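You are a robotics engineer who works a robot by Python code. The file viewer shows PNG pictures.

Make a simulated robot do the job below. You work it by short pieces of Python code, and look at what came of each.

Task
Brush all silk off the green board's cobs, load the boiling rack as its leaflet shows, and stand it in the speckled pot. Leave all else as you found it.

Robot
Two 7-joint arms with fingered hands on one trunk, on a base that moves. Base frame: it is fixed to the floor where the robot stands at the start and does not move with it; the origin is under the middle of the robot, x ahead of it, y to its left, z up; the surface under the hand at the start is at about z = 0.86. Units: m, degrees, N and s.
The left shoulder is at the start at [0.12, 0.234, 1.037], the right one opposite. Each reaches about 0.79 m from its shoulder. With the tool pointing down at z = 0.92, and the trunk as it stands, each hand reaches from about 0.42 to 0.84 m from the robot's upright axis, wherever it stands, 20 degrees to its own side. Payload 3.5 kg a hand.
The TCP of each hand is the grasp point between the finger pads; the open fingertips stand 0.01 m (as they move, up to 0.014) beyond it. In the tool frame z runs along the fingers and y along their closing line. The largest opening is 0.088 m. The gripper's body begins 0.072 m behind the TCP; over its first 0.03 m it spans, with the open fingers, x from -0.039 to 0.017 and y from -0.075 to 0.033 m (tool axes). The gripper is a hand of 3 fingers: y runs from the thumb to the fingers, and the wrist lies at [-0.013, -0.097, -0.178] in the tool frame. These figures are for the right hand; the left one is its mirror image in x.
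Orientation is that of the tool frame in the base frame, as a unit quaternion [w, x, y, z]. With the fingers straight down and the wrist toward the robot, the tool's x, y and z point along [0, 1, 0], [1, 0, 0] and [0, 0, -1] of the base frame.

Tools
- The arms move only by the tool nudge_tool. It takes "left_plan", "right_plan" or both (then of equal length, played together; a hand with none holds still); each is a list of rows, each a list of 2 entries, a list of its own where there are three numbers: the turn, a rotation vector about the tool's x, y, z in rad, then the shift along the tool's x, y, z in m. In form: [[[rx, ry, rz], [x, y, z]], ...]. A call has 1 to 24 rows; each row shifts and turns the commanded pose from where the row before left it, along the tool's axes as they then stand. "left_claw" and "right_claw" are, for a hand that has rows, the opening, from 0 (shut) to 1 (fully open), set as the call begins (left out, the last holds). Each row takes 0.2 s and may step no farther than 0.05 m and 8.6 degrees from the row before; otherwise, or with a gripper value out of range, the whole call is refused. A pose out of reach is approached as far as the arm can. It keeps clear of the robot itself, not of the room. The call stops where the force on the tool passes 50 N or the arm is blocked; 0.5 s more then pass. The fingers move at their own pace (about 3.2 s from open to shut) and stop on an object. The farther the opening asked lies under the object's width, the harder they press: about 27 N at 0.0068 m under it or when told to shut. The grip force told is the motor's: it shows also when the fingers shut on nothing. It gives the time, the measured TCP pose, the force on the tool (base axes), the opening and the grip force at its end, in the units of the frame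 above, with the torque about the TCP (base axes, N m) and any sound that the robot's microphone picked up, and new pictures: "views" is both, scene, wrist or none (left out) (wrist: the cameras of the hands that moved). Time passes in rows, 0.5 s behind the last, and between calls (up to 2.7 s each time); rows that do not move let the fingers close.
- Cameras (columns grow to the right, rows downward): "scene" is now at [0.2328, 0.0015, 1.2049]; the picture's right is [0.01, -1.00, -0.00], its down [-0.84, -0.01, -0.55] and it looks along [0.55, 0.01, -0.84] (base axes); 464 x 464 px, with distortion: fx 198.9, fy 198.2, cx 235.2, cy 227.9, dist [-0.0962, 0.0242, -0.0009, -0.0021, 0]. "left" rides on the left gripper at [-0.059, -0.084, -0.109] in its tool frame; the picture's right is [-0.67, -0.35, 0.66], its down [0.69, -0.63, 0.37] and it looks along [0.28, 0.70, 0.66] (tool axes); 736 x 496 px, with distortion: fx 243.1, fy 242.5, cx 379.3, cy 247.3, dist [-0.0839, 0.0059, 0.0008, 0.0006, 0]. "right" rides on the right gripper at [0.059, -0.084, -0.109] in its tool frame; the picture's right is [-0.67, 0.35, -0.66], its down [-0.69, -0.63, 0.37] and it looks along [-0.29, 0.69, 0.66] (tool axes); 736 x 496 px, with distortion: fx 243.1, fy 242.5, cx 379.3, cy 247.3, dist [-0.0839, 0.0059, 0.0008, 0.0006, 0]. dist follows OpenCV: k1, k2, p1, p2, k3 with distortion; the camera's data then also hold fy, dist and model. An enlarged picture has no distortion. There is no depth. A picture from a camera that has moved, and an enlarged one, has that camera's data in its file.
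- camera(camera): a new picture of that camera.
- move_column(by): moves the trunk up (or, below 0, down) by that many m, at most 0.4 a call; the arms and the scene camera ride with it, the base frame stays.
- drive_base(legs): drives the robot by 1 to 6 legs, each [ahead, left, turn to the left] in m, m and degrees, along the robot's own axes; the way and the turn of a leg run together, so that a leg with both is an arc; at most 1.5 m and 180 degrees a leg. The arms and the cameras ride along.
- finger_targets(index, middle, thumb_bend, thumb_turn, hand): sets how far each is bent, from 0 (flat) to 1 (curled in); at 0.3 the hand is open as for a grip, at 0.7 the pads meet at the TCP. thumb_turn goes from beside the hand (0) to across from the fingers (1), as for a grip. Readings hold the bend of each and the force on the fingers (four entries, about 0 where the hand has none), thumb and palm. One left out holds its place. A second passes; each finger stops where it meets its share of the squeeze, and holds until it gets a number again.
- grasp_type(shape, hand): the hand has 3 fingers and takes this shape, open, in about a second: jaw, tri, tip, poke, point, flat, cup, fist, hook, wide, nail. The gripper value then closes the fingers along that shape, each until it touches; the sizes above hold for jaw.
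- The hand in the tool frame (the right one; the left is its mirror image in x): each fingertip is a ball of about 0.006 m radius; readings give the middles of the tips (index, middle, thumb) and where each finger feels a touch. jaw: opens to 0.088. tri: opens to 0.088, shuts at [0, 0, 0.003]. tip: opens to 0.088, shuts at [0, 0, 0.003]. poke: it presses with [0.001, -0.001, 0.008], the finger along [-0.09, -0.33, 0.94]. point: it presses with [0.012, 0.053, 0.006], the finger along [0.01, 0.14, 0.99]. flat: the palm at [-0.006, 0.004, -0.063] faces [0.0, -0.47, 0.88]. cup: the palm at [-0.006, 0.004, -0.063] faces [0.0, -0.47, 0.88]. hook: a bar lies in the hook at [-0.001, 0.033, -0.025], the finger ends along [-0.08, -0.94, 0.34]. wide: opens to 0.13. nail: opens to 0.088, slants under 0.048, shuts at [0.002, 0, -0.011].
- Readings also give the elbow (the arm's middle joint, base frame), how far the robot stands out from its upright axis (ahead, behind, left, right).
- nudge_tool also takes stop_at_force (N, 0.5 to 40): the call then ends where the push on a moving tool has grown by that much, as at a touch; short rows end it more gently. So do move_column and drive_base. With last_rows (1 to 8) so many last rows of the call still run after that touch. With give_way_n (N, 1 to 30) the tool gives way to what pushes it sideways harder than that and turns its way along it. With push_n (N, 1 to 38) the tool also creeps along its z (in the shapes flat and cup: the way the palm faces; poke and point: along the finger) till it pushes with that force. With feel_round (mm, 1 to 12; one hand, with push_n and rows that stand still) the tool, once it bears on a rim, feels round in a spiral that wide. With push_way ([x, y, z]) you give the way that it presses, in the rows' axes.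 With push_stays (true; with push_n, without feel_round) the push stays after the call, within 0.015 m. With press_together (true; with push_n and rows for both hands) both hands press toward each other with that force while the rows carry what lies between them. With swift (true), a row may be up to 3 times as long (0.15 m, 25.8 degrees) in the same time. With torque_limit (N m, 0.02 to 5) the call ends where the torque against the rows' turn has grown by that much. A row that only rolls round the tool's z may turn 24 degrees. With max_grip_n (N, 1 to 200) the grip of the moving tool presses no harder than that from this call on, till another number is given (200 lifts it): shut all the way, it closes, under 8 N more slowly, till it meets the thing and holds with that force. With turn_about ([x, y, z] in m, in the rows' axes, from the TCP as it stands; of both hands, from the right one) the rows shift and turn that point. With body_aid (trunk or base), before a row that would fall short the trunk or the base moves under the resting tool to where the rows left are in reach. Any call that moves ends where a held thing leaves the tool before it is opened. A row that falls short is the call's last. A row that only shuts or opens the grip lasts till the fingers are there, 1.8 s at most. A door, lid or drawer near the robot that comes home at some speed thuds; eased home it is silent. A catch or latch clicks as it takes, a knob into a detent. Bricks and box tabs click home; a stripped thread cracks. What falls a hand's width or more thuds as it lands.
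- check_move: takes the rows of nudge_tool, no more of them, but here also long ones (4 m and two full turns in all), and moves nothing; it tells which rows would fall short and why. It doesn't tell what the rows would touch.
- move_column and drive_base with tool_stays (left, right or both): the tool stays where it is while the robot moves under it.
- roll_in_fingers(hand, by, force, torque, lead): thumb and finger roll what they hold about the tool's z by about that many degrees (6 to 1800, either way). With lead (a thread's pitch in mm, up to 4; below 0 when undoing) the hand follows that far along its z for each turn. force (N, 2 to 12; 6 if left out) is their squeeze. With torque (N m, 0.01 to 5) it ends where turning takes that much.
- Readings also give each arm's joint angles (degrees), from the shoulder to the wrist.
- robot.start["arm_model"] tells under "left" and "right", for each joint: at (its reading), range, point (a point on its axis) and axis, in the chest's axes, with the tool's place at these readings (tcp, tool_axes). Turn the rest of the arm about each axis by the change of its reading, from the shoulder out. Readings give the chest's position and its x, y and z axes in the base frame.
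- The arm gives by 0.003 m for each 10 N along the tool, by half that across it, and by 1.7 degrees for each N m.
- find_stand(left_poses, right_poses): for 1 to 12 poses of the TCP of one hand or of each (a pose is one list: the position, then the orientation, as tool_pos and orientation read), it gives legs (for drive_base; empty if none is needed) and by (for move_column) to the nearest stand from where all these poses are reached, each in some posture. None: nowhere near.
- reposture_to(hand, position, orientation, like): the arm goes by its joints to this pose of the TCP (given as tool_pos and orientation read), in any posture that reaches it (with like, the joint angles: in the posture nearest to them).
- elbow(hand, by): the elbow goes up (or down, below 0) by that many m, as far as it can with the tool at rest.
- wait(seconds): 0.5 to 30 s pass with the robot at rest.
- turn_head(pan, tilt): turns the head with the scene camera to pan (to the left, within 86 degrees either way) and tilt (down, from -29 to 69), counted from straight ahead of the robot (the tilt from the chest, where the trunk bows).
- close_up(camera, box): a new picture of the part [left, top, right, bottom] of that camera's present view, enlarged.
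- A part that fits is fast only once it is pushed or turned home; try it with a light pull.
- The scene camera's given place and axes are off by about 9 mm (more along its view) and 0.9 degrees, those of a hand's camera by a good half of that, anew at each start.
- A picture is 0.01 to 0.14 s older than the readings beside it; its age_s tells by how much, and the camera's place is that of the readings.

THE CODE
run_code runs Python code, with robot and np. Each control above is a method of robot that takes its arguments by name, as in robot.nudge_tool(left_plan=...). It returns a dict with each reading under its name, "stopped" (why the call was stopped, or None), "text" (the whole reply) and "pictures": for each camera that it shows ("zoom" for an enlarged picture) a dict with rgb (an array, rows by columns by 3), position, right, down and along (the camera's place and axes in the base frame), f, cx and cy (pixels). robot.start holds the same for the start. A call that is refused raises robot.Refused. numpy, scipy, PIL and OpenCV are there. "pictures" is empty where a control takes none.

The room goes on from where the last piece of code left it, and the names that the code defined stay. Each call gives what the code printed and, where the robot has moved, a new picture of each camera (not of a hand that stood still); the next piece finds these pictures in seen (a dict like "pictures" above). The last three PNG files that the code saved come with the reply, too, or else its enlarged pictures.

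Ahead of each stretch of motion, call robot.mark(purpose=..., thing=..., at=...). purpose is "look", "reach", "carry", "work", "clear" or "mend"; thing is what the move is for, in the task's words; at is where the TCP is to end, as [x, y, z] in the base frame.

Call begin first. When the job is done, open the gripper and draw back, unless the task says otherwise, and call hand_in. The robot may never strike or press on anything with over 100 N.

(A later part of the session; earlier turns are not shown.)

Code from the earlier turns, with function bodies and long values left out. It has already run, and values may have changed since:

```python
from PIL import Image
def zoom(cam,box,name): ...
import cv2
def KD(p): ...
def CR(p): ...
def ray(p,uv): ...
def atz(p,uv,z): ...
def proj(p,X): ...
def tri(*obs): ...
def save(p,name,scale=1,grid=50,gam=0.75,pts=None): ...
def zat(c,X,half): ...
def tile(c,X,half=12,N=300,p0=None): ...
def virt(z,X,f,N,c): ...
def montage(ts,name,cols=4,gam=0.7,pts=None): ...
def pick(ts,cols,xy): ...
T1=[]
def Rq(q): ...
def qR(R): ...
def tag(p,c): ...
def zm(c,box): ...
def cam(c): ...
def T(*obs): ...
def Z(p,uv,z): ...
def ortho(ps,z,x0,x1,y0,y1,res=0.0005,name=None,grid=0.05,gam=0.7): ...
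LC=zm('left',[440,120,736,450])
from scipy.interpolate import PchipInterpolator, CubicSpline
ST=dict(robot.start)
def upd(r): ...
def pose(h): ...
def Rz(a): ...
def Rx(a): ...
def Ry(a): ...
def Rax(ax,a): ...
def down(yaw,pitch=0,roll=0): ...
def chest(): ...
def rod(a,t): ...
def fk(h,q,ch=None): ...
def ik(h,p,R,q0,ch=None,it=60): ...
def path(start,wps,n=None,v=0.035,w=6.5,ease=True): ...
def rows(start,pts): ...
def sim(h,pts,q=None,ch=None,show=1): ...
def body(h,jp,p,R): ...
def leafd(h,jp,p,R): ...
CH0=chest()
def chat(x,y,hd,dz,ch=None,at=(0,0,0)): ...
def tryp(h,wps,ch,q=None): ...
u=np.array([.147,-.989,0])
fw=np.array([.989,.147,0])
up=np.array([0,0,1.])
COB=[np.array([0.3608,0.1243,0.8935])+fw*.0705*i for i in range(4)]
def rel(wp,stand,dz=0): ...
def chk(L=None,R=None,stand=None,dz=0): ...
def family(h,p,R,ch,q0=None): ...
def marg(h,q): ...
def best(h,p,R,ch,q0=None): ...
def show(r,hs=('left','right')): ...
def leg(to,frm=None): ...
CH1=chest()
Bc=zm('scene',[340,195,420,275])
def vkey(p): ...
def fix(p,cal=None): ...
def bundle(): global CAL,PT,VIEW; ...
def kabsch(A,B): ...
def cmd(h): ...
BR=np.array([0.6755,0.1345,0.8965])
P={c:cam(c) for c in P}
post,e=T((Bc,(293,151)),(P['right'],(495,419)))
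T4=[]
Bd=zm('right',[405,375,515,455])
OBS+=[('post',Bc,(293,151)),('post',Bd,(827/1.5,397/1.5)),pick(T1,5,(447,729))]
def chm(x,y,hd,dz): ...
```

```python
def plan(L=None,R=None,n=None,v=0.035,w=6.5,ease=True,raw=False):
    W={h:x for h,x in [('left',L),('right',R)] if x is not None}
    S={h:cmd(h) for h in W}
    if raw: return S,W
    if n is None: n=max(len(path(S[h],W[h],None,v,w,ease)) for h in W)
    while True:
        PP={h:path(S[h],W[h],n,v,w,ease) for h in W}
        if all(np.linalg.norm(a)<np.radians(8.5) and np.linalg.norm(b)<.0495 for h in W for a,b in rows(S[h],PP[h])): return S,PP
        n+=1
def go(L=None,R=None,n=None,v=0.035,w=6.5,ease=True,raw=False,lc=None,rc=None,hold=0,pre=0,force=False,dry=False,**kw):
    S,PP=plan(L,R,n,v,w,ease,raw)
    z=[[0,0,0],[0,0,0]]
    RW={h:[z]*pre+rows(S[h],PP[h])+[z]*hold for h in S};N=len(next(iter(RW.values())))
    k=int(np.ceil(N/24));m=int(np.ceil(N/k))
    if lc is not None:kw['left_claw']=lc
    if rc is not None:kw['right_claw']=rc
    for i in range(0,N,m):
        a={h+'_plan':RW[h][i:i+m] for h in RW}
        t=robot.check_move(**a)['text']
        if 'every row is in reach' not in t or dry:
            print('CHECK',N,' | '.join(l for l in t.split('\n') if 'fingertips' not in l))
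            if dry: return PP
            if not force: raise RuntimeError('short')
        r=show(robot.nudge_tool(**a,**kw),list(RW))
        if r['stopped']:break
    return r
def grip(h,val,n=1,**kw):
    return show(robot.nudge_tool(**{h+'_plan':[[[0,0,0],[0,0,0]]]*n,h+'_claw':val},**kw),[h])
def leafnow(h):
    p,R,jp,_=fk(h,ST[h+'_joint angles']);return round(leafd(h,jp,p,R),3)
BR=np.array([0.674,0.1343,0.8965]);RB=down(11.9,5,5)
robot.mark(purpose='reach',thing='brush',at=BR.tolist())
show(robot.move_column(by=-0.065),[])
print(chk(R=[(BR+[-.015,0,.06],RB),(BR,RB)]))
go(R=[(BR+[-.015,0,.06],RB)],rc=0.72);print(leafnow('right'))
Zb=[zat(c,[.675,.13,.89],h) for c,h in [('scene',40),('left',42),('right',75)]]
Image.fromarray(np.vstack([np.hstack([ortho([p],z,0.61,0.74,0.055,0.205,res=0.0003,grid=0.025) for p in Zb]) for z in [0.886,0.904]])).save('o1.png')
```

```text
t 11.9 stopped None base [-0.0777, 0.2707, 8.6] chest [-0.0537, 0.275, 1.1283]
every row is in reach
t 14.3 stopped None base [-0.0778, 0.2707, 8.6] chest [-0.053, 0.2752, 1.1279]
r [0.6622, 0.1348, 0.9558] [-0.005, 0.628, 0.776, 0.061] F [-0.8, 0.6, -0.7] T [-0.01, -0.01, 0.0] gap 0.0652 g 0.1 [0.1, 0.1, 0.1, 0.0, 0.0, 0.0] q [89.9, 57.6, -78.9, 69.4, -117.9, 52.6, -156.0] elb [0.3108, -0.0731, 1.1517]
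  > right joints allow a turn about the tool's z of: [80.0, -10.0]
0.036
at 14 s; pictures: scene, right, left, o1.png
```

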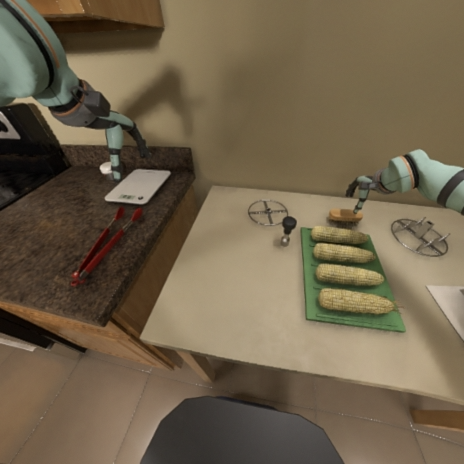

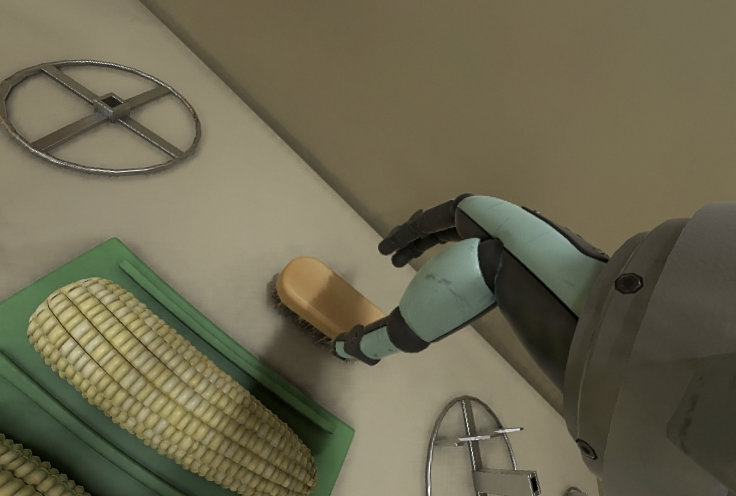

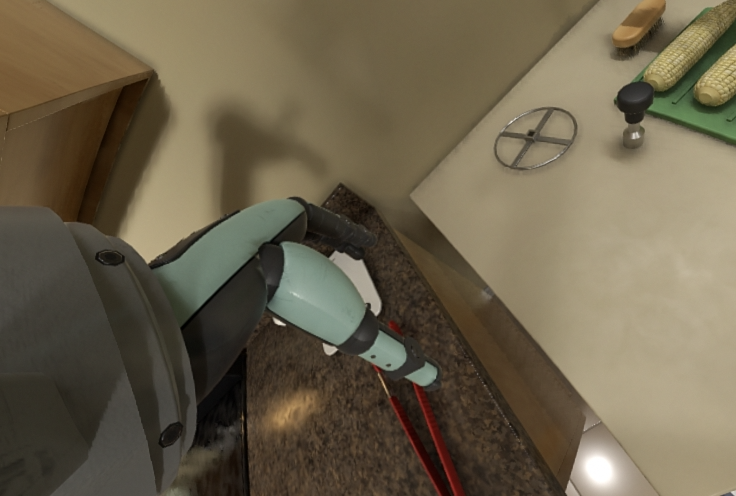

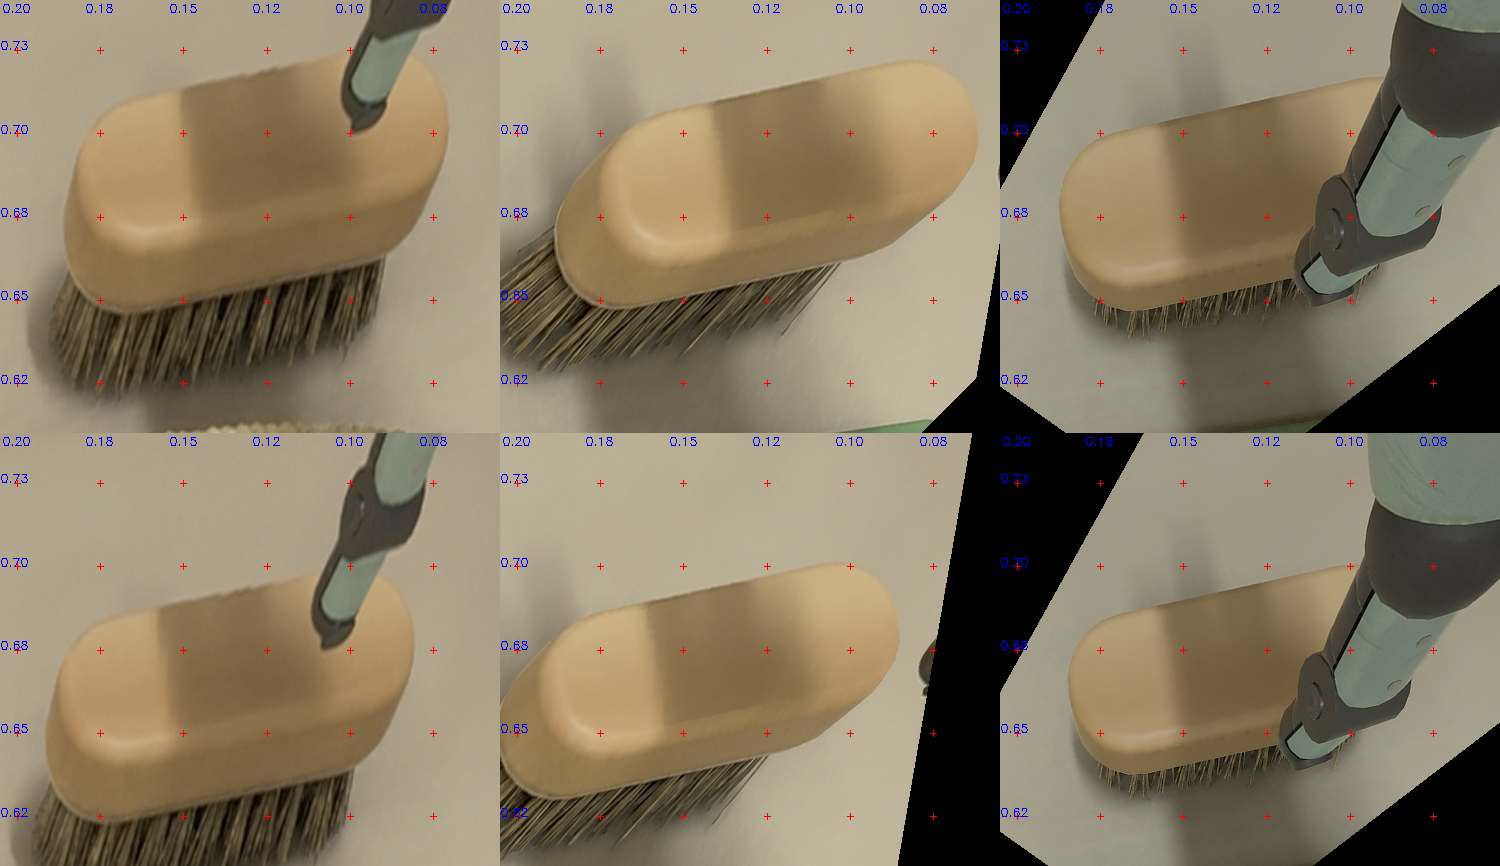

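```python
BR=np.array([0.674,0.134,0.8975])
go(R=[(BR+[-.002,0,.025],RB),(BR,RB)],n=4);print(leafnow('right'))
grip('right',0.0,2);print(ST['right_fingertips'],ST['right_bend'])
GB=cmd('right');print(GB)
```

```text
t 16.0 stopped None base [-0.0778, 0.2707, 8.6] chest [-0.0531, 0.2751, 1.1279]
r [0.6769, 0.1338, 0.8963] [-0.005, 0.628, 0.776, 0.061] F [0.0, -0.6, 0.5] T [-0.01, 0.05, 0.0] gap 0.0652 g 0.1 [0.0, 0.0, 0.1, 0.0, 0.1, 0.1] q [84.6, 51.9, -78.8, 61.2, -117.3, 45.8, -157.0] elb [0.3205, -0.0547, 1.1157]
  > right joints allow a turn about the tool's z of: [70.0, 0.0]
0.037
t 18.2 stopped None base [-0.0778, 0.2707, 8.6] chest [-0.0531, 0.2751, 1.1279]
r [0.6767, 0.1342, 0.8964] [-0.005, 0.628, 0.776, 0.061] F [-0.8, 0.4, 0.2] T [-0.01, -0.03, 0.01] gap 0.031 g 27.4 [17.0, 9.8, 0.0, 0.1, 26.8, 0.1] q [84.7, 51.8, -78.7, 61.1, -117.2, 45.8, -157.1] elb [0.3217, -0.0551, 1.1213]
  > left_mean force: [0.09, 0.12, -0.07]
  > right_mean force: [0.07, -0.14, -0.03]
  > right_touch: [[0.0037, 0.0189, 0.0031], [-0.0097, 0.0183, 0.0026], [0.0001, -0.0253, 0.0036]]
  > right joints allow a turn about the tool's z of: [70.0, 0.0]
[[0.0038, 0.0224, 0.003], [-0.0097, 0.0224, 0.0031], [0.0, -0.028, 0.0028]] [0.56, 0.55, 0.55, 1.0]
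(array([0.6736, 0.1335, 0.8975]), array([[-0.2123,  0.9749,  0.0671],
       [ 0.9733,  0.2049,  0.1034],
       [ 0.0871,  0.0872, -0.9924]]))
at 18 s; pictures: scene, right
```

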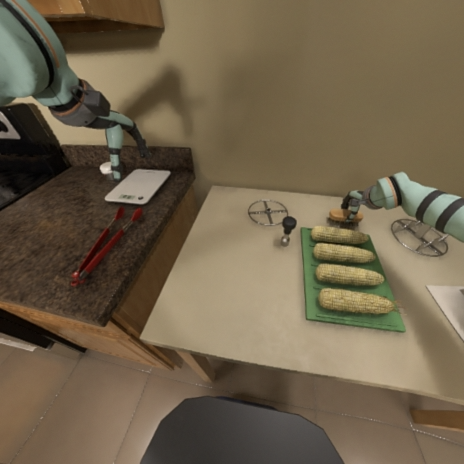

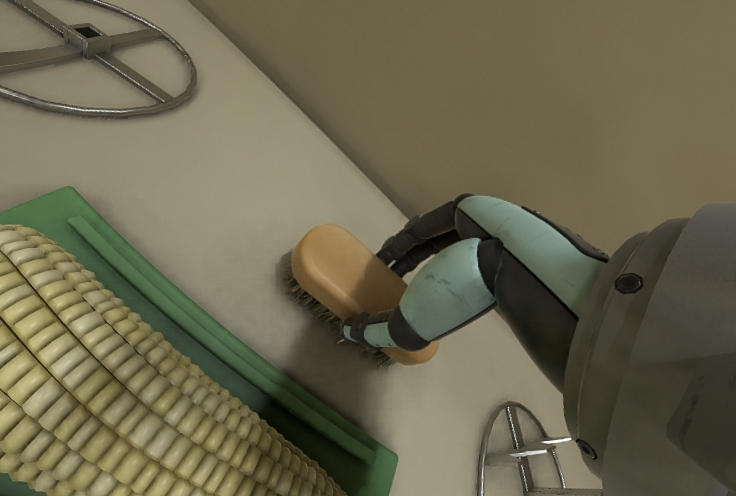

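```python
GBm=pose('right');RB0=cam('right')
robot.mark(purpose='carry',thing='brush',at=[0.36,0.09,1.03])
go(R=[(BR+[-.008,0,.06],RB),([0.60,0.18,1.02],RB),([0.50,0.265,1.04],down(8.5,5,5))])
show(robot.drive_base(legs=[leg((-0.215,0.09,8.5))]));print(leafnow('right'))
RB1=cam('right')
Image.fromarray(np.hstack([cv2.resize(p['rgb'][190:390,260:460],None,fx=3,fy=3,interpolation=cv2.INTER_CUBIC) for p in [RB0,RB1]])).save('z1.png')
```

```text
t 20.8 stopped None base [-0.0778, 0.2707, 8.6] chest [-0.0534, 0.2753, 1.1279]
r [0.4978, 0.263, 1.0393] [-0.003, 0.649, 0.758, 0.061] F [0.2, 0.6, -0.1] T [0.0, 0.01, -0.05] gap 0.0306 g 27.0 [17.0, 10.0, 0.0, 0.0, 26.8, 0.0] q [107.8, 59.0, -83.2, 108.4, -138.4, 81.3, -121.0] elb [0.3078, -0.0531, 1.2334]
  > right_touch: [[0.0034, 0.0189, 0.0033], [-0.0087, 0.0192, 0.0026], [0.0003, -0.0246, 0.003]]
  > right joints allow a turn about the tool's z of: [320.0, -40.0]
t 23.1 stopped None base [-0.212, 0.0946, 8.2] chest [-0.19, 0.0966, 1.1273]
l [0.2282, 0.4398, 1.1485] [-0.001, 0.654, 0.757, -0.003] F [0.0, -0.5, -0.3] T [0.01, 0.0, 0.03] gap 0.0876 g 0.1 [0.1, 0.0, 0.0, 0.0, 0.1, 0.1] q [93.5, 89.4, -50.1, 115.3, 119.1, -103.0, 82.9] elb [-0.0777, 0.6162, 1.2249]
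r [0.3625, 0.0822, 1.041] [-0.003, 0.651, 0.757, 0.062] F [0.5, -0.3, -0.9] T [-0.01, 0.0, -0.01] gap 0.0298 g 27.2 [16.4, 11.1, 0.1, 0.0, 27.6, 0.1] q [107.8, 58.9, -83.2, 108.1, -138.3, 81.3, -121.1] elb [0.1697, -0.238, 1.2309]
  > right_touch: [[0.0047, 0.0191, 0.0029], [-0.0092, 0.0192, 0.0032], [-0.0007, -0.0247, 0.0026]]
0.142
at 23 s; pictures: scene, right, left, z1.png
```

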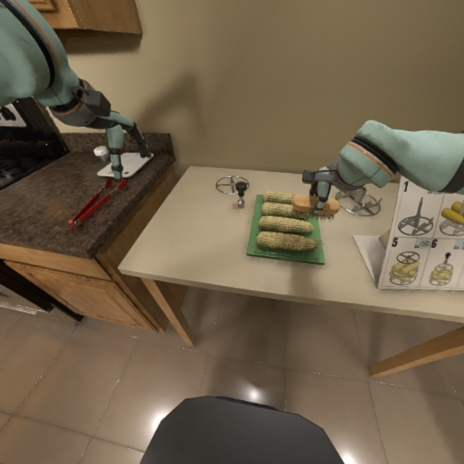

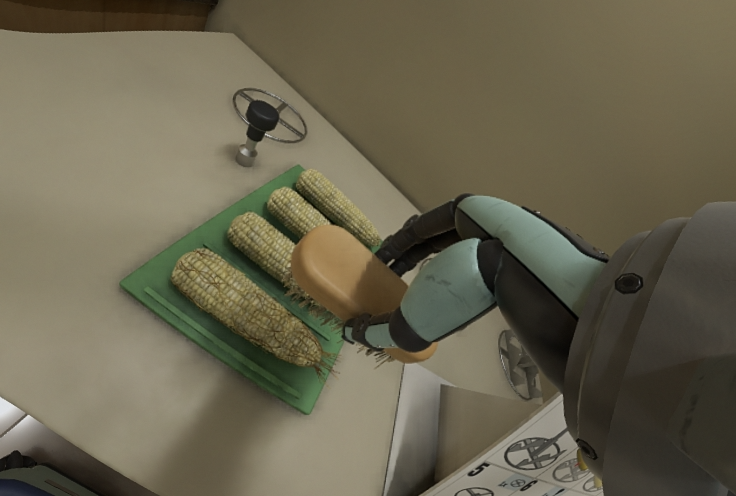

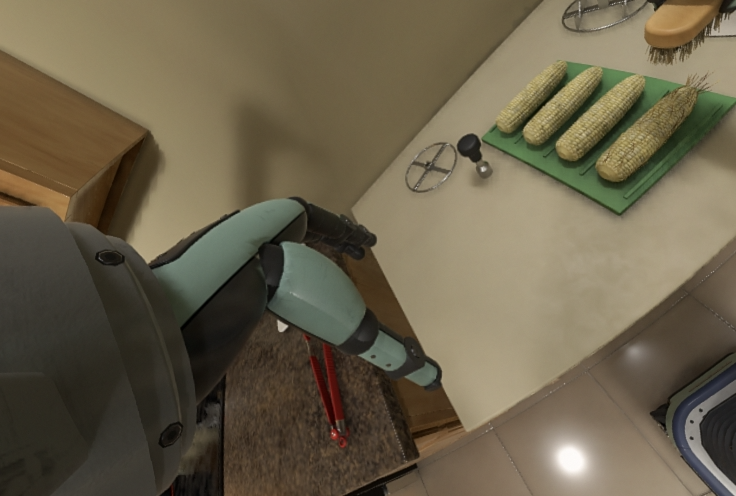

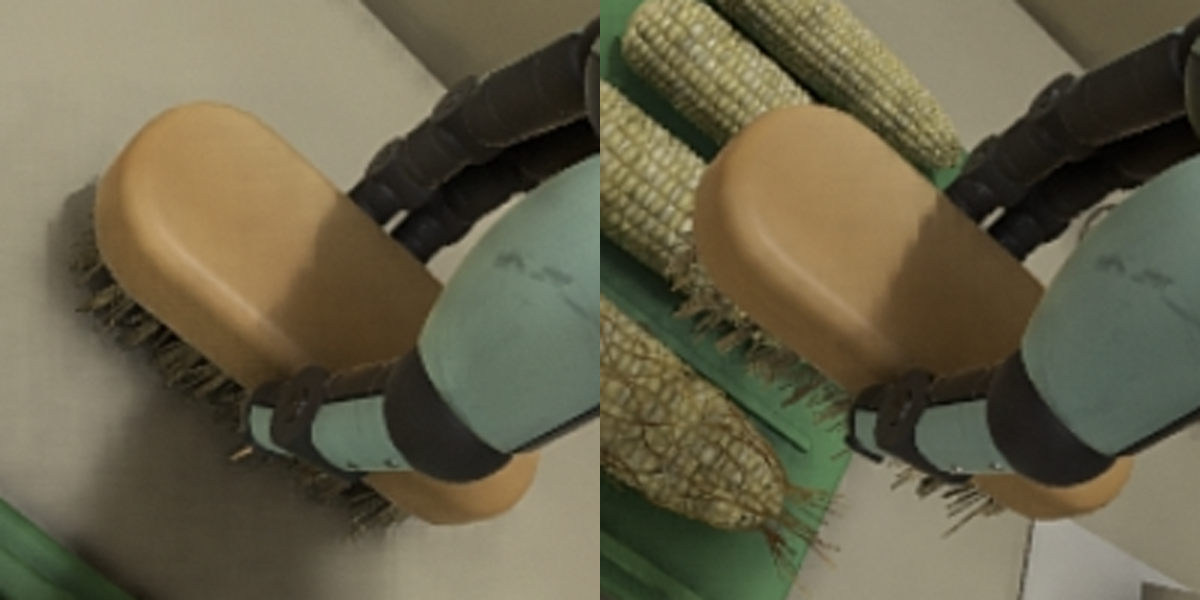

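```python
HD=8.45;BETA=55
def hold(phi,c,s=-0.064,back=0,beta=None,uu=None):
    R=down(HD,-phi,-(beta or BETA))   # phi>0: wrist up and over
    return c+s*u+R@[-0.0012,0,-back],R
c0=np.array([0.3602,0.1243,0.894])
robot.mark(purpose='reach',thing='silky cob',at=hold(5,c0)[0].tolist())
a=hold(5,c0,back=.045)
PP=go(L=[(a[0]-.05*u+.07*up,down(HD,-5,-40)),a,hold(5,c0),hold(-33,c0),hold(25,c0)],dry=True);o=sim('left',PP['left'],show=4)
go(L=[(a[0]-.05*u+.07*up,down(HD,-5,-40)),a],lc=0.66)
def cobpts(c,uu=None,n=60):
    uu=u if uu is None else uu;e1=np.cross(up,uu);e1/=np.linalg.norm(e1);e2=np.cross(uu,e1)
    return np.array([c+s*uu+r*(np.cos(t)*e1+np.sin(t)*e2) for s,r in [(-.085,.007),(-.06,.0235),(0,.023),(.085,.003)] for t in np.linspace(0,2*np.pi,n)])
p=zat('left',c0-.04*u,110);save(fix(p),'z1.png',1.5,pts=np.r_[cobpts(c0),list(PT.values())])
p=zat('right',c0-.02*u,110);save(fix(p),'z2.png',1.5,pts=np.r_[cobpts(c0),list(PT.values())])
```

```text
CHECK 28 every row is in reach
0 [0.239 0.426 1.141] [  93.   87.  -50.  114.  118. -101.   84.] 0.0 elb [-0.066  0.609  1.222] leaf 0.515
4 [0.311 0.34  1.065] [ 81.  72. -50. 108. 103. -79.  89.] 0.0 elb [-0.003  0.59   1.162] leaf 0.431
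8 [0.344 0.257 0.967] [ 65.  58. -49. 104.  82. -54.  91.] 0.0 elb [0.019 0.566 1.065] leaf 0.356
12 [0.351 0.187 0.895] [ 52.  43. -48. 100.  54. -39.  93.] 0.0 elb [0.015 0.52  0.972] leaf 0.292
16 [0.35  0.187 0.895] [ 39.  35. -40. 101.  21. -22.  83.] 0.0 elb [-0.03   0.497  0.911] leaf 0.294
20 [0.35  0.187 0.895] [ 46.  40. -44. 102.  36. -31.  90.] 0.0 elb [-0.006  0.513  0.943] leaf 0.293
24 [0.351 0.187 0.895] [ 60.  45. -54.  96.  72. -43.  95.] 0.0 elb [0.037 0.523 1.008] leaf 0.291
27 [0.351 0.187 0.895] [ 66.  45. -57.  89.  93. -50.  93.] 0.0 elb [0.055 0.515 1.03 ] leaf 0.29
t 26.3 stopped None base [-0.2118, 0.0948, 8.3] chest [-0.1889, 0.0955, 1.129]
l [0.3479, 0.2243, 0.922] [0.323, 0.562, 0.685, -0.332] F [0.1, -0.4, 0.1] T [-0.01, 0.01, 0.0] gap 0.0601 g 0.1 [0.0, 0.0, 0.1, 0.0, 0.1, 0.0] q [56.2, 50.4, -47.9, 101.0, 71.5, -41.9, 90.2] elb [0.015, 0.5459, 1.0131]
  > right_touch: [[0.0059, 0.0184, 0.0025], [-0.0083, 0.0195, 0.0033], [0.0002, -0.0252, 0.0028]]
  > left joints allow a turn about the tool's z of: [10.0, -110.0]
at 26 s; pictures: scene, left, z1.png, z2.png
```

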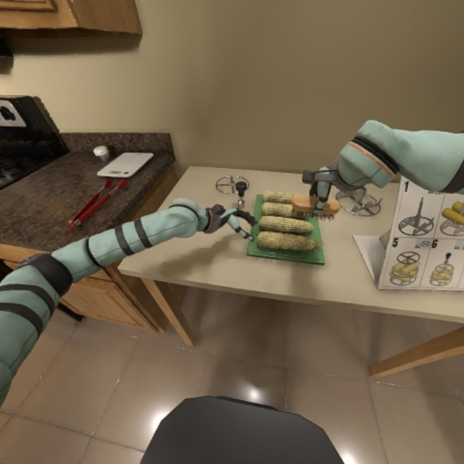

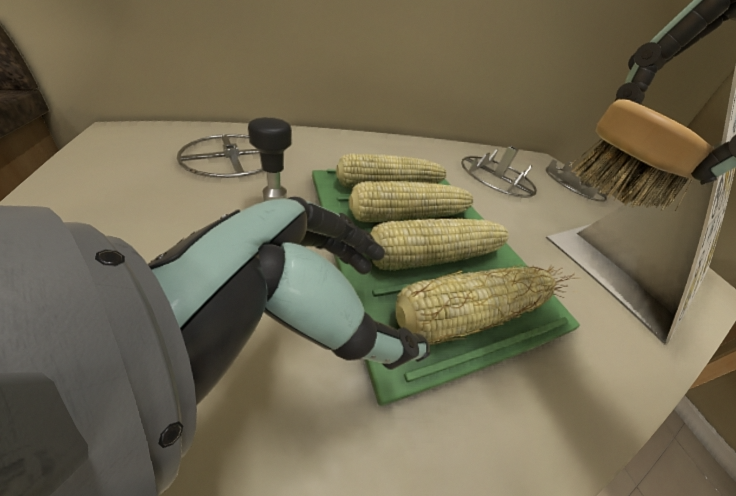

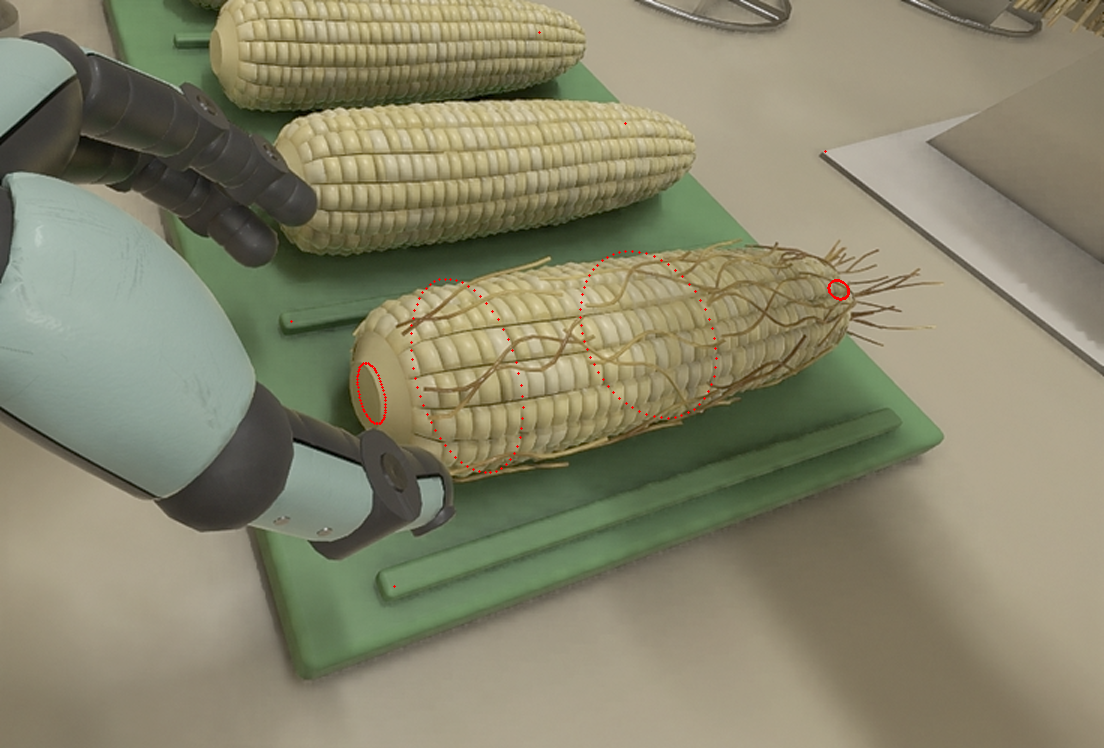

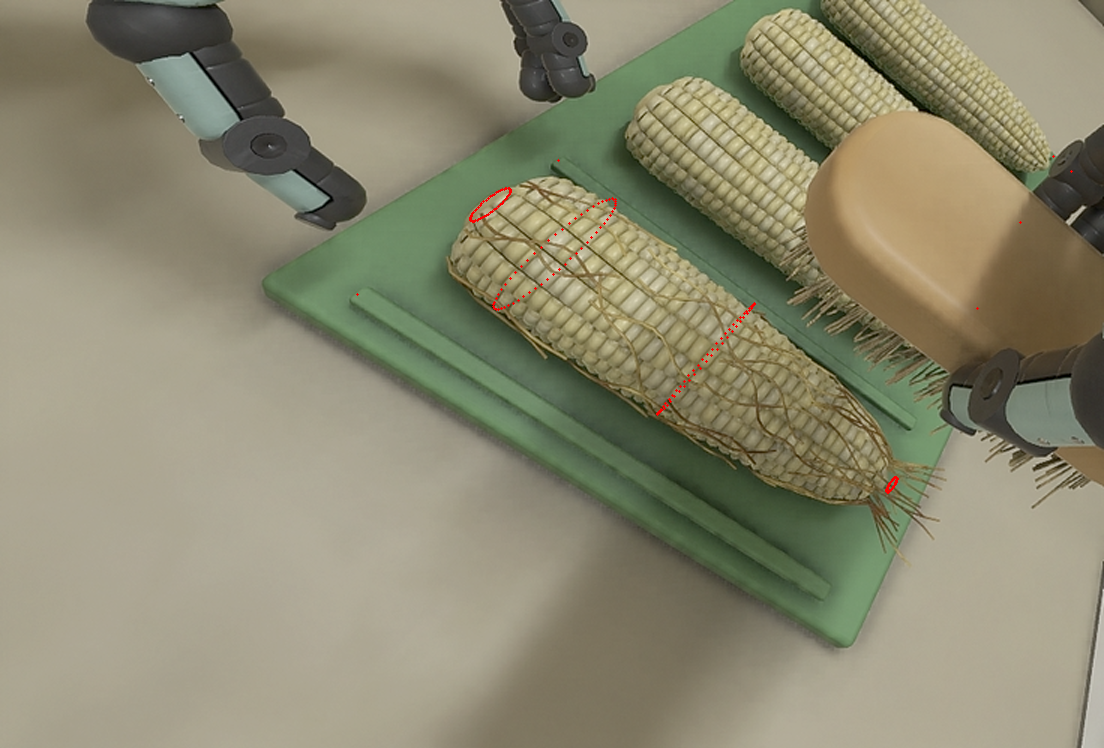

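```python
q=fix(LC);prof=[]
for s in np.arange(-.08,.0851,.01):
    c=COB[1]+s*u;d=c-q['position'];e=np.cross(d,u);e/=np.linalg.norm(e)
    t=np.arange(-.031,.031,.0002);uv=proj(q,c+t[:,None]*e).astype(np.float32)
    px=cv2.remap(LC['rgb'],uv[None,:,0],uv[None,:,1],cv2.INTER_LINEAR)[0].astype(float)
    m=t[px[:,0]>0.9*px[:,1]];prof.append((s,(m.max()-m.min())/2,(m.max()+m.min())/2))
prof=np.array(prof);print(prof.T)
go(L=[hold(-5,c0,-.062,.018),hold(-8,c0,-.062)],n=4)
grip('left',0.0,2,max_grip_n=18);print(ST['left_fingertips'])
```

```text
[[-0.08   -0.07   -0.06   -0.05   -0.04   -0.03   -0.02   -0.01   -0.
   0.01    0.02    0.03    0.04    0.05    0.06    0.07    0.08  ]
 [ 0.0171  0.0216  0.0226  0.0224  0.0231  0.0228  0.0228  0.0226  0.0221
   0.0219  0.0215  0.0208  0.0199  0.0192  0.0169  0.0143  0.0093]
 [ 0.0017  0.0012  0.0016  0.0014  0.0013  0.0016  0.0018  0.0012  0.0017
   0.0013  0.0013  0.0016  0.0017  0.0016  0.0013  0.0013  0.0015]]
t 27.6 stopped None base [-0.2118, 0.0948, 8.3] chest [-0.1891, 0.0953, 1.129]
l [0.3507, 0.1856, 0.8948] [0.389, 0.602, 0.649, -0.255] F [-0.5, 0.8, 0.0] T [0.01, -0.01, 0.0] gap 0.0601 g 0.1 [0.0, 0.3, 0.0, 0.0, 0.0, 0.0] q [47.9, 39.8, -44.4, 100.7, 45.7, -36.1, 89.8] elb [0.0015, 0.5115, 0.9504]
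  > right_touch: [[0.0068, 0.0191, 0.003], [-0.0079, 0.0186, 0.0031], [-0.0004, -0.0246, 0.0025]]
  > left joints allow a turn about the tool's z of: [140.0, -80.0]
t 29.5 stopped None base [-0.2118, 0.0948, 8.2] chest [-0.1889, 0.0952, 1.129]
l [0.351, 0.1852, 0.8947] [0.389, 0.602, 0.649, -0.255] F [-0.3, 0.0, 0.2] T [-0.01, 0.02, 0.04] gap 0.0339 g 13.9 [7.6, 4.7, 0.0, 0.0, 12.4, 0.0] q [47.9, 39.8, -44.4, 100.7, 45.7, -36.1, 89.8] elb [0.0015, 0.5115, 0.9504]
  > left_mean force: [0.25, -0.06, -0.03]
  > left_touch: [[-0.004, 0.018, 0.0037], [0.008, 0.0171, 0.0028], [-0.0009, -0.0227, 0.0015]]
  > right_mean force: [-0.22, -0.01, -0.62]
  > right_touch: [[0.0073, 0.0188, 0.0021], [-0.0084, 0.0189, 0.0029], [0.0022, -0.0254, 0.0033]]
  > left joints allow a turn about the tool's z of: [140.0, -80.0]
[[-0.0048, 0.0222, 0.0031], [0.0099, 0.0211, 0.003], [0.0003, -0.0266, 0.0017]]
at 30 s; pictures: scene, left
```

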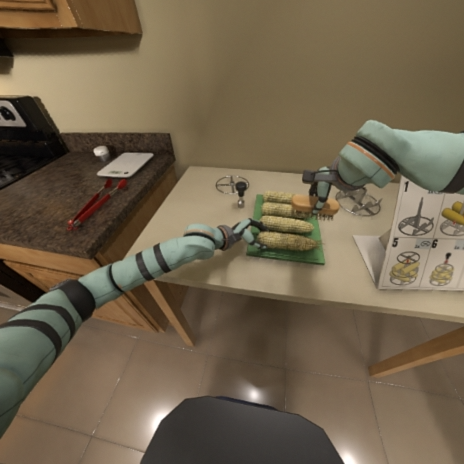

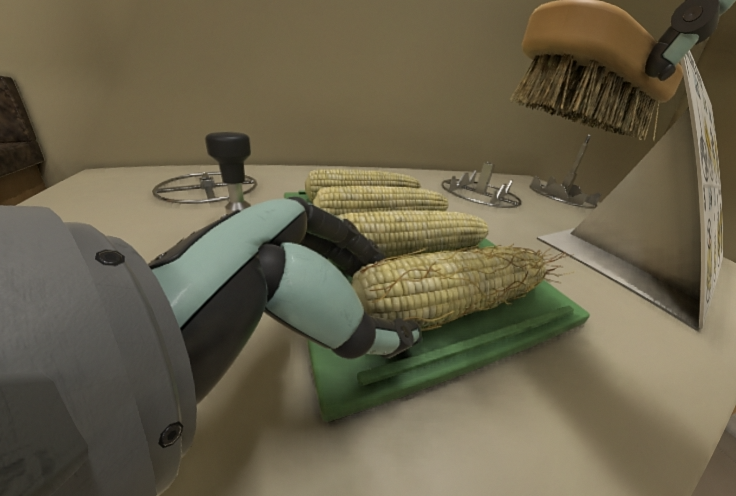

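```python
def hold(phi,c,s=-0.062,back=0,beta=None):
    R=down(HD,-phi,-(beta or BETA))
    return c+s*u+R@[-0.0012,0.002,-back],R
c0=c0-0.002*fw
p=zat('right',c0-.02*u,110);save(fix(p),'z1.png',1.5,pts=cobpts(c0))
rs=PchipInterpolator([-.085,-.06,-.035,0,.03,.05,.06,.07,.08,.09],[.0229,.0229,.0229,.0223,.0208,.0189,.0171,.0143,.0105,.006])
tl=PchipInterpolator([-.085,-.035,0,.03,.05,.06,.07,.09],[0,0,1.5,4,8,12,16,19])
def bp(s,h=0,psi=0,off=0,c=None,tilt=None):
    c=c0 if c is None else c
    Rb=Rz(HD)@Ry(psi)   # psi>0: brush toward the far side
    B=c+s*u+Rb@[off,0,float(rs(s))+h];Rb=Rb@Rx(float(tl(s)) if tilt is None else tilt)
    return B+Rb@[.003,0,.0375],Rb@down(0,5,5)
robot.mark(purpose='work',thing='brush silk off the cob',at=bp(.075)[0].tolist())
go(R=[bp(-.012,.04),bp(-.035,.008)],v=.03)
save(zat('scene',c0-.06*u+.07*up,50),'z2.png',2)
```

```text
t 31.0 stopped None base [-0.2118, 0.0948, 8.3] chest [-0.1888, 0.0956, 1.129]
r [0.355, 0.1597, 0.9609] [-0.005, 0.652, 0.756, 0.061] F [-0.2, 0.4, -0.9] T [0.0, 0.01, -0.03] gap 0.03 g 27.4 [17.1, 10.2, 0.0, 0.1, 27.1, 0.0] q [103.5, 42.6, -87.4, 100.8, -148.4, 80.9, -110.0] elb [0.1956, -0.1646, 1.194]
  > left_touch: [[-0.0048, 0.0182, 0.0037], [0.0073, 0.0168, 0.0022], [-0.0009, -0.0227, 0.002]]
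  > right_touch: [[0.0064, 0.019, 0.0027], [-0.0076, 0.0195, 0.0036], [0.0025, -0.0255, 0.0032]]
  > right joints allow a turn about the tool's z of: [120.0, -50.0]
at 31 s; pictures: scene, right, z1.png, z2.png
```

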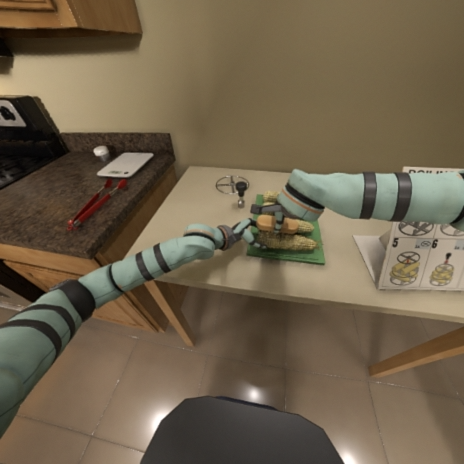

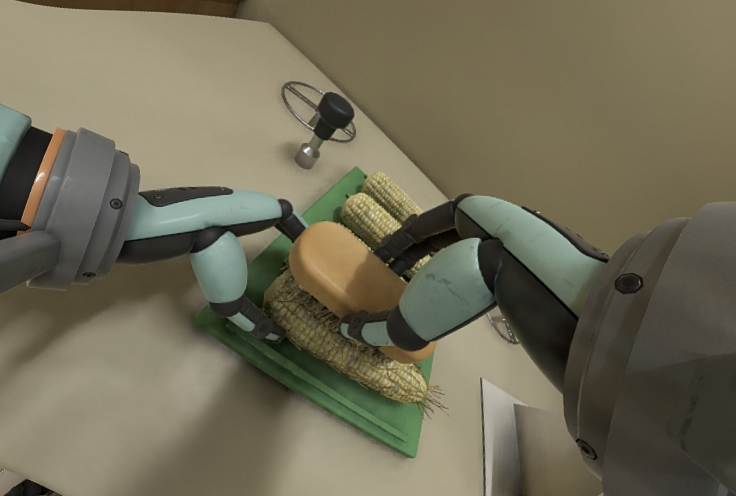

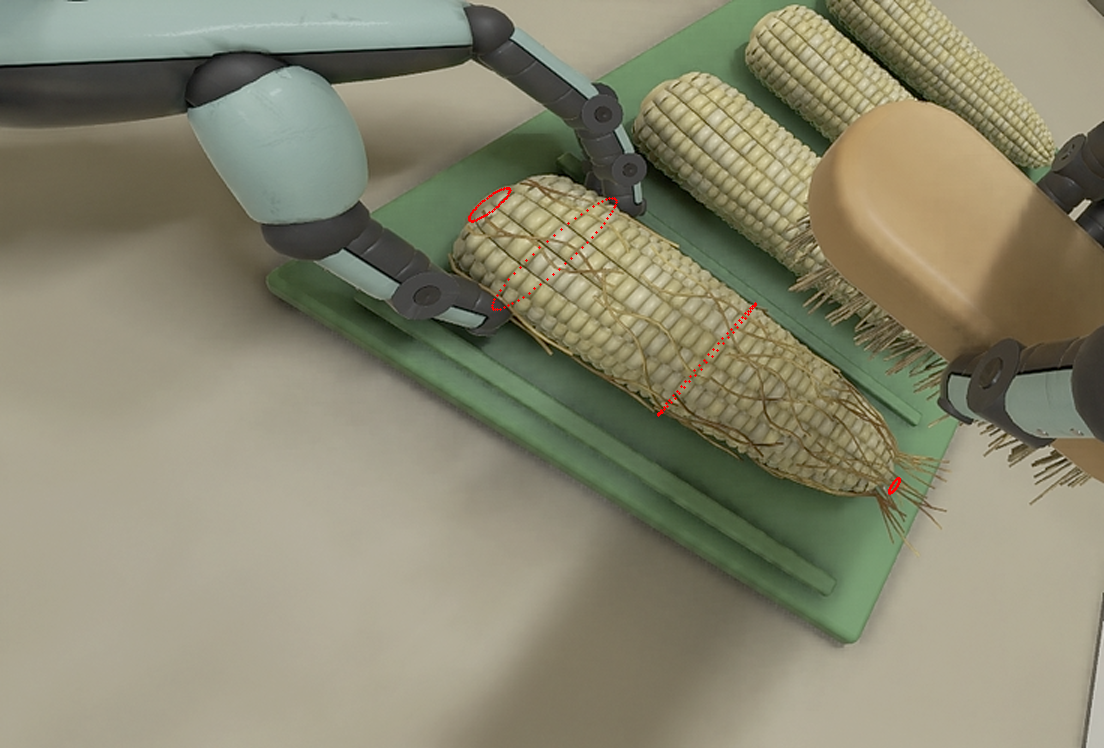

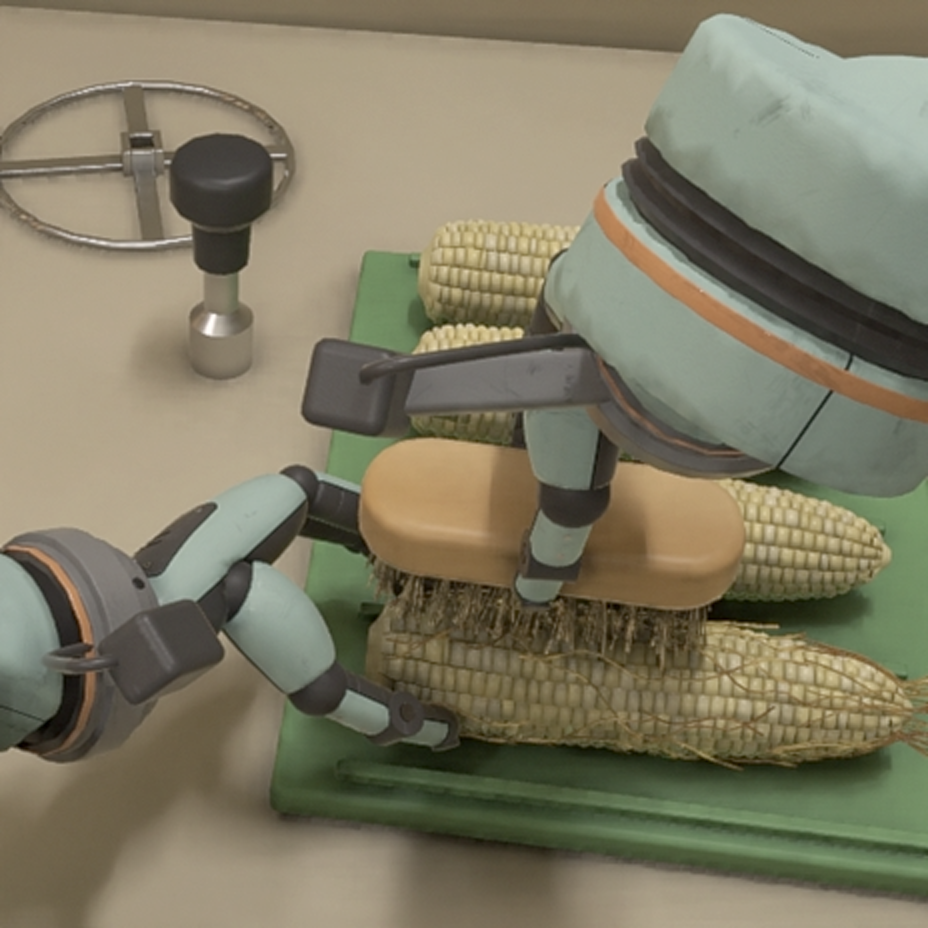

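```python
go(R=[bp(-.046,.002),bp(-.046,-.009)],n=4,stop_at_force=3)
p,R=cmd('right');h0=p[2]-bp(-.046)[0][2];print('h0',h0,p)
save(zat('left',c0-.03*u+.02*up,110),'z1.png',1.5)
```

```text
t 32.7 stopped stopped in row 4 (right hand): the force on the tool changed by as much as was asked; the commanded pose now lies on the row's line, as far along as the tool got base [-0.2118, 0.0948, 8.3] chest [-0.1888, 0.0958, 1.1289]
r [0.3537, 0.1709, 0.9506] [-0.005, 0.651, 0.757, 0.061] F [-0.9, -0.9, 0.0] T [0.0, -0.02, 0.0] gap 0.0304 g 27.1 [16.1, 11.6, 0.1, 0.1, 28.2, 0.0] q [102.9, 40.2, -88.0, 99.2, -149.5, 80.6, -108.8] elb [0.1979, -0.1516, 1.1832]
  > left_touch: [[-0.0045, 0.0184, 0.0043], [0.0083, 0.0172, 0.0029], [0.0002, -0.0227, 0.0016]]
  > right_touch: [[0.003, 0.0187, 0.0033], [-0.0098, 0.0187, 0.0028], [-0.001, -0.0245, 0.0035]]
  > right joints allow a turn about the tool's z of: [110.0, -50.0]
  > stopped in row 4 (right hand): the force on the tool changed by as much as was asked; the commanded pose now lies on the row's line, as far along as the tool got
h0 -0.003045135336150029 [0.3539 0.1697 0.9514]
at 33 s; pictures: scene, right, z1.png
```

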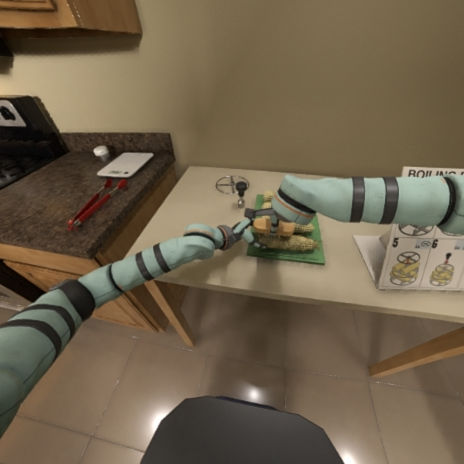

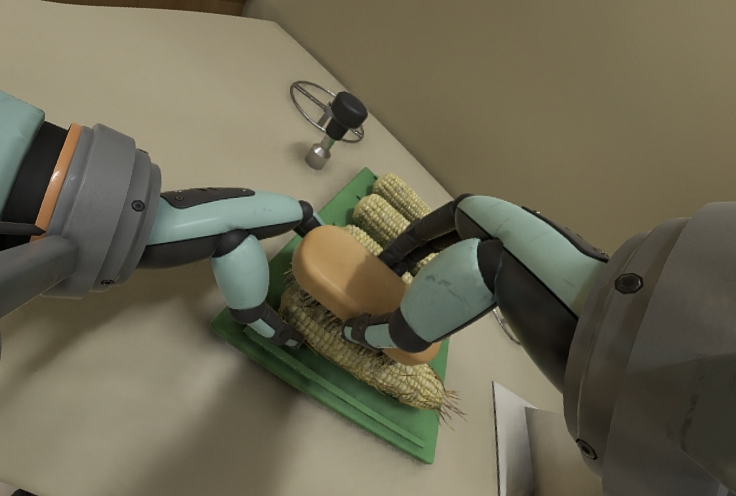

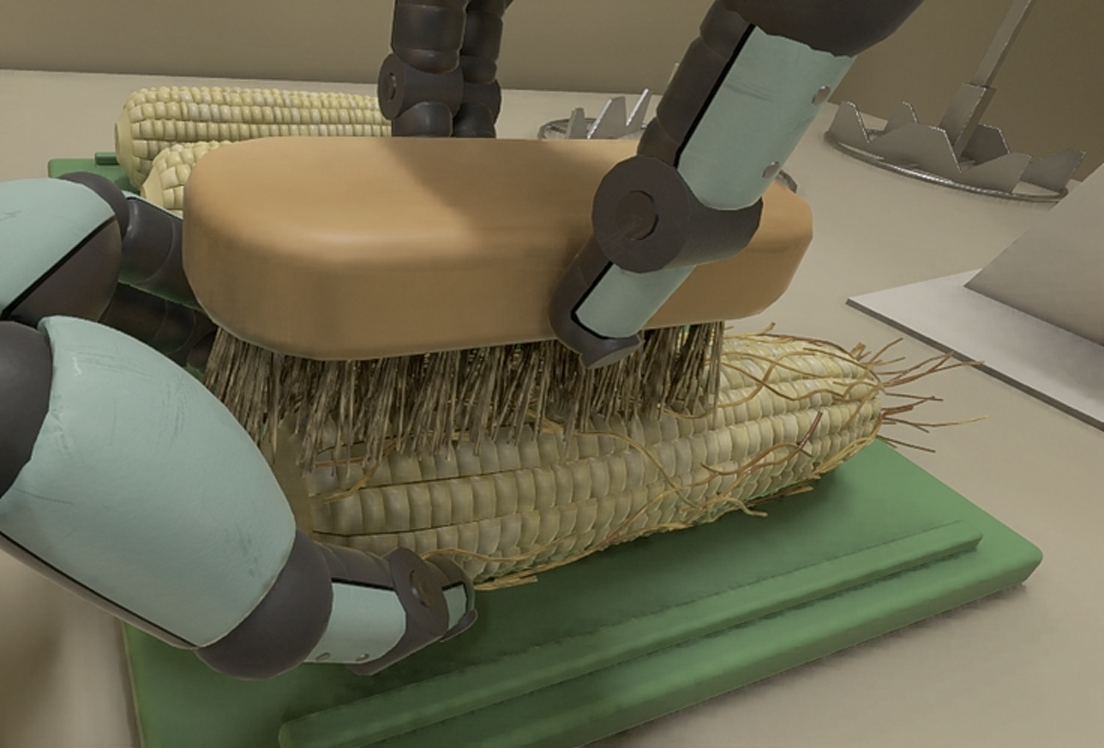

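```python
def stroke(s0,s1,n,h,**k):
    w=np.ones(n);w[0]=.6;w[-1]=.5;w[-2]=.8
    return [bp(s,h,**k) for s in s0+(s1-s0)*np.cumsum(w)/w.sum()]
r=go(R=stroke(-.046,.072,10,h0),raw=True,pre=3,push_n=3.5)
print('left F',ST['left_contact_force'],ST['left_finger forces'],'h',cmd('right')[0]-bp(.072)[0])
save(zat('left',c0-.01*u+.01*up,100),'z1.png',1.5);save(zat('right',c0-.02*u,100),'z2.png',1.5)
```

```text
t 35.9 stopped None base [-0.2118, 0.0948, 8.3] chest [-0.1906, 0.0961, 1.1269]
r [0.3733, 0.0439, 0.9358] [-0.113, 0.645, 0.739, 0.155] F [-0.2, -0.7, 2.5] T [0.02, 0.02, 0.01] gap 0.0304 g 27.1 [16.9, 10.8, 0.0, 0.0, 27.9, 0.1] q [85.2, 66.9, -79.8, 110.8, -144.7, 53.7, -104.1] elb [0.1493, -0.3017, 1.1498]
  > left_touch: [[-0.0044, 0.0176, 0.0027], [0.0072, 0.0175, 0.0023], [-0.0005, -0.0236, 0.0025]]
  > right_touch: [[0.0037, 0.0196, 0.003], [-0.0093, 0.0197, 0.0033], [0.0002, -0.025, 0.0031]]
  > right joints allow a turn about the tool's z of: [340.0, -30.0]
left F [-0.1, -0.1, 2.1] [11.3, 7.0, 0.1, 0.0, 17.6, 0.1] h [ 0.0002  0.0017 -0.0092]
at 36 s; pictures: scene, right, z1.png, z2.png
```

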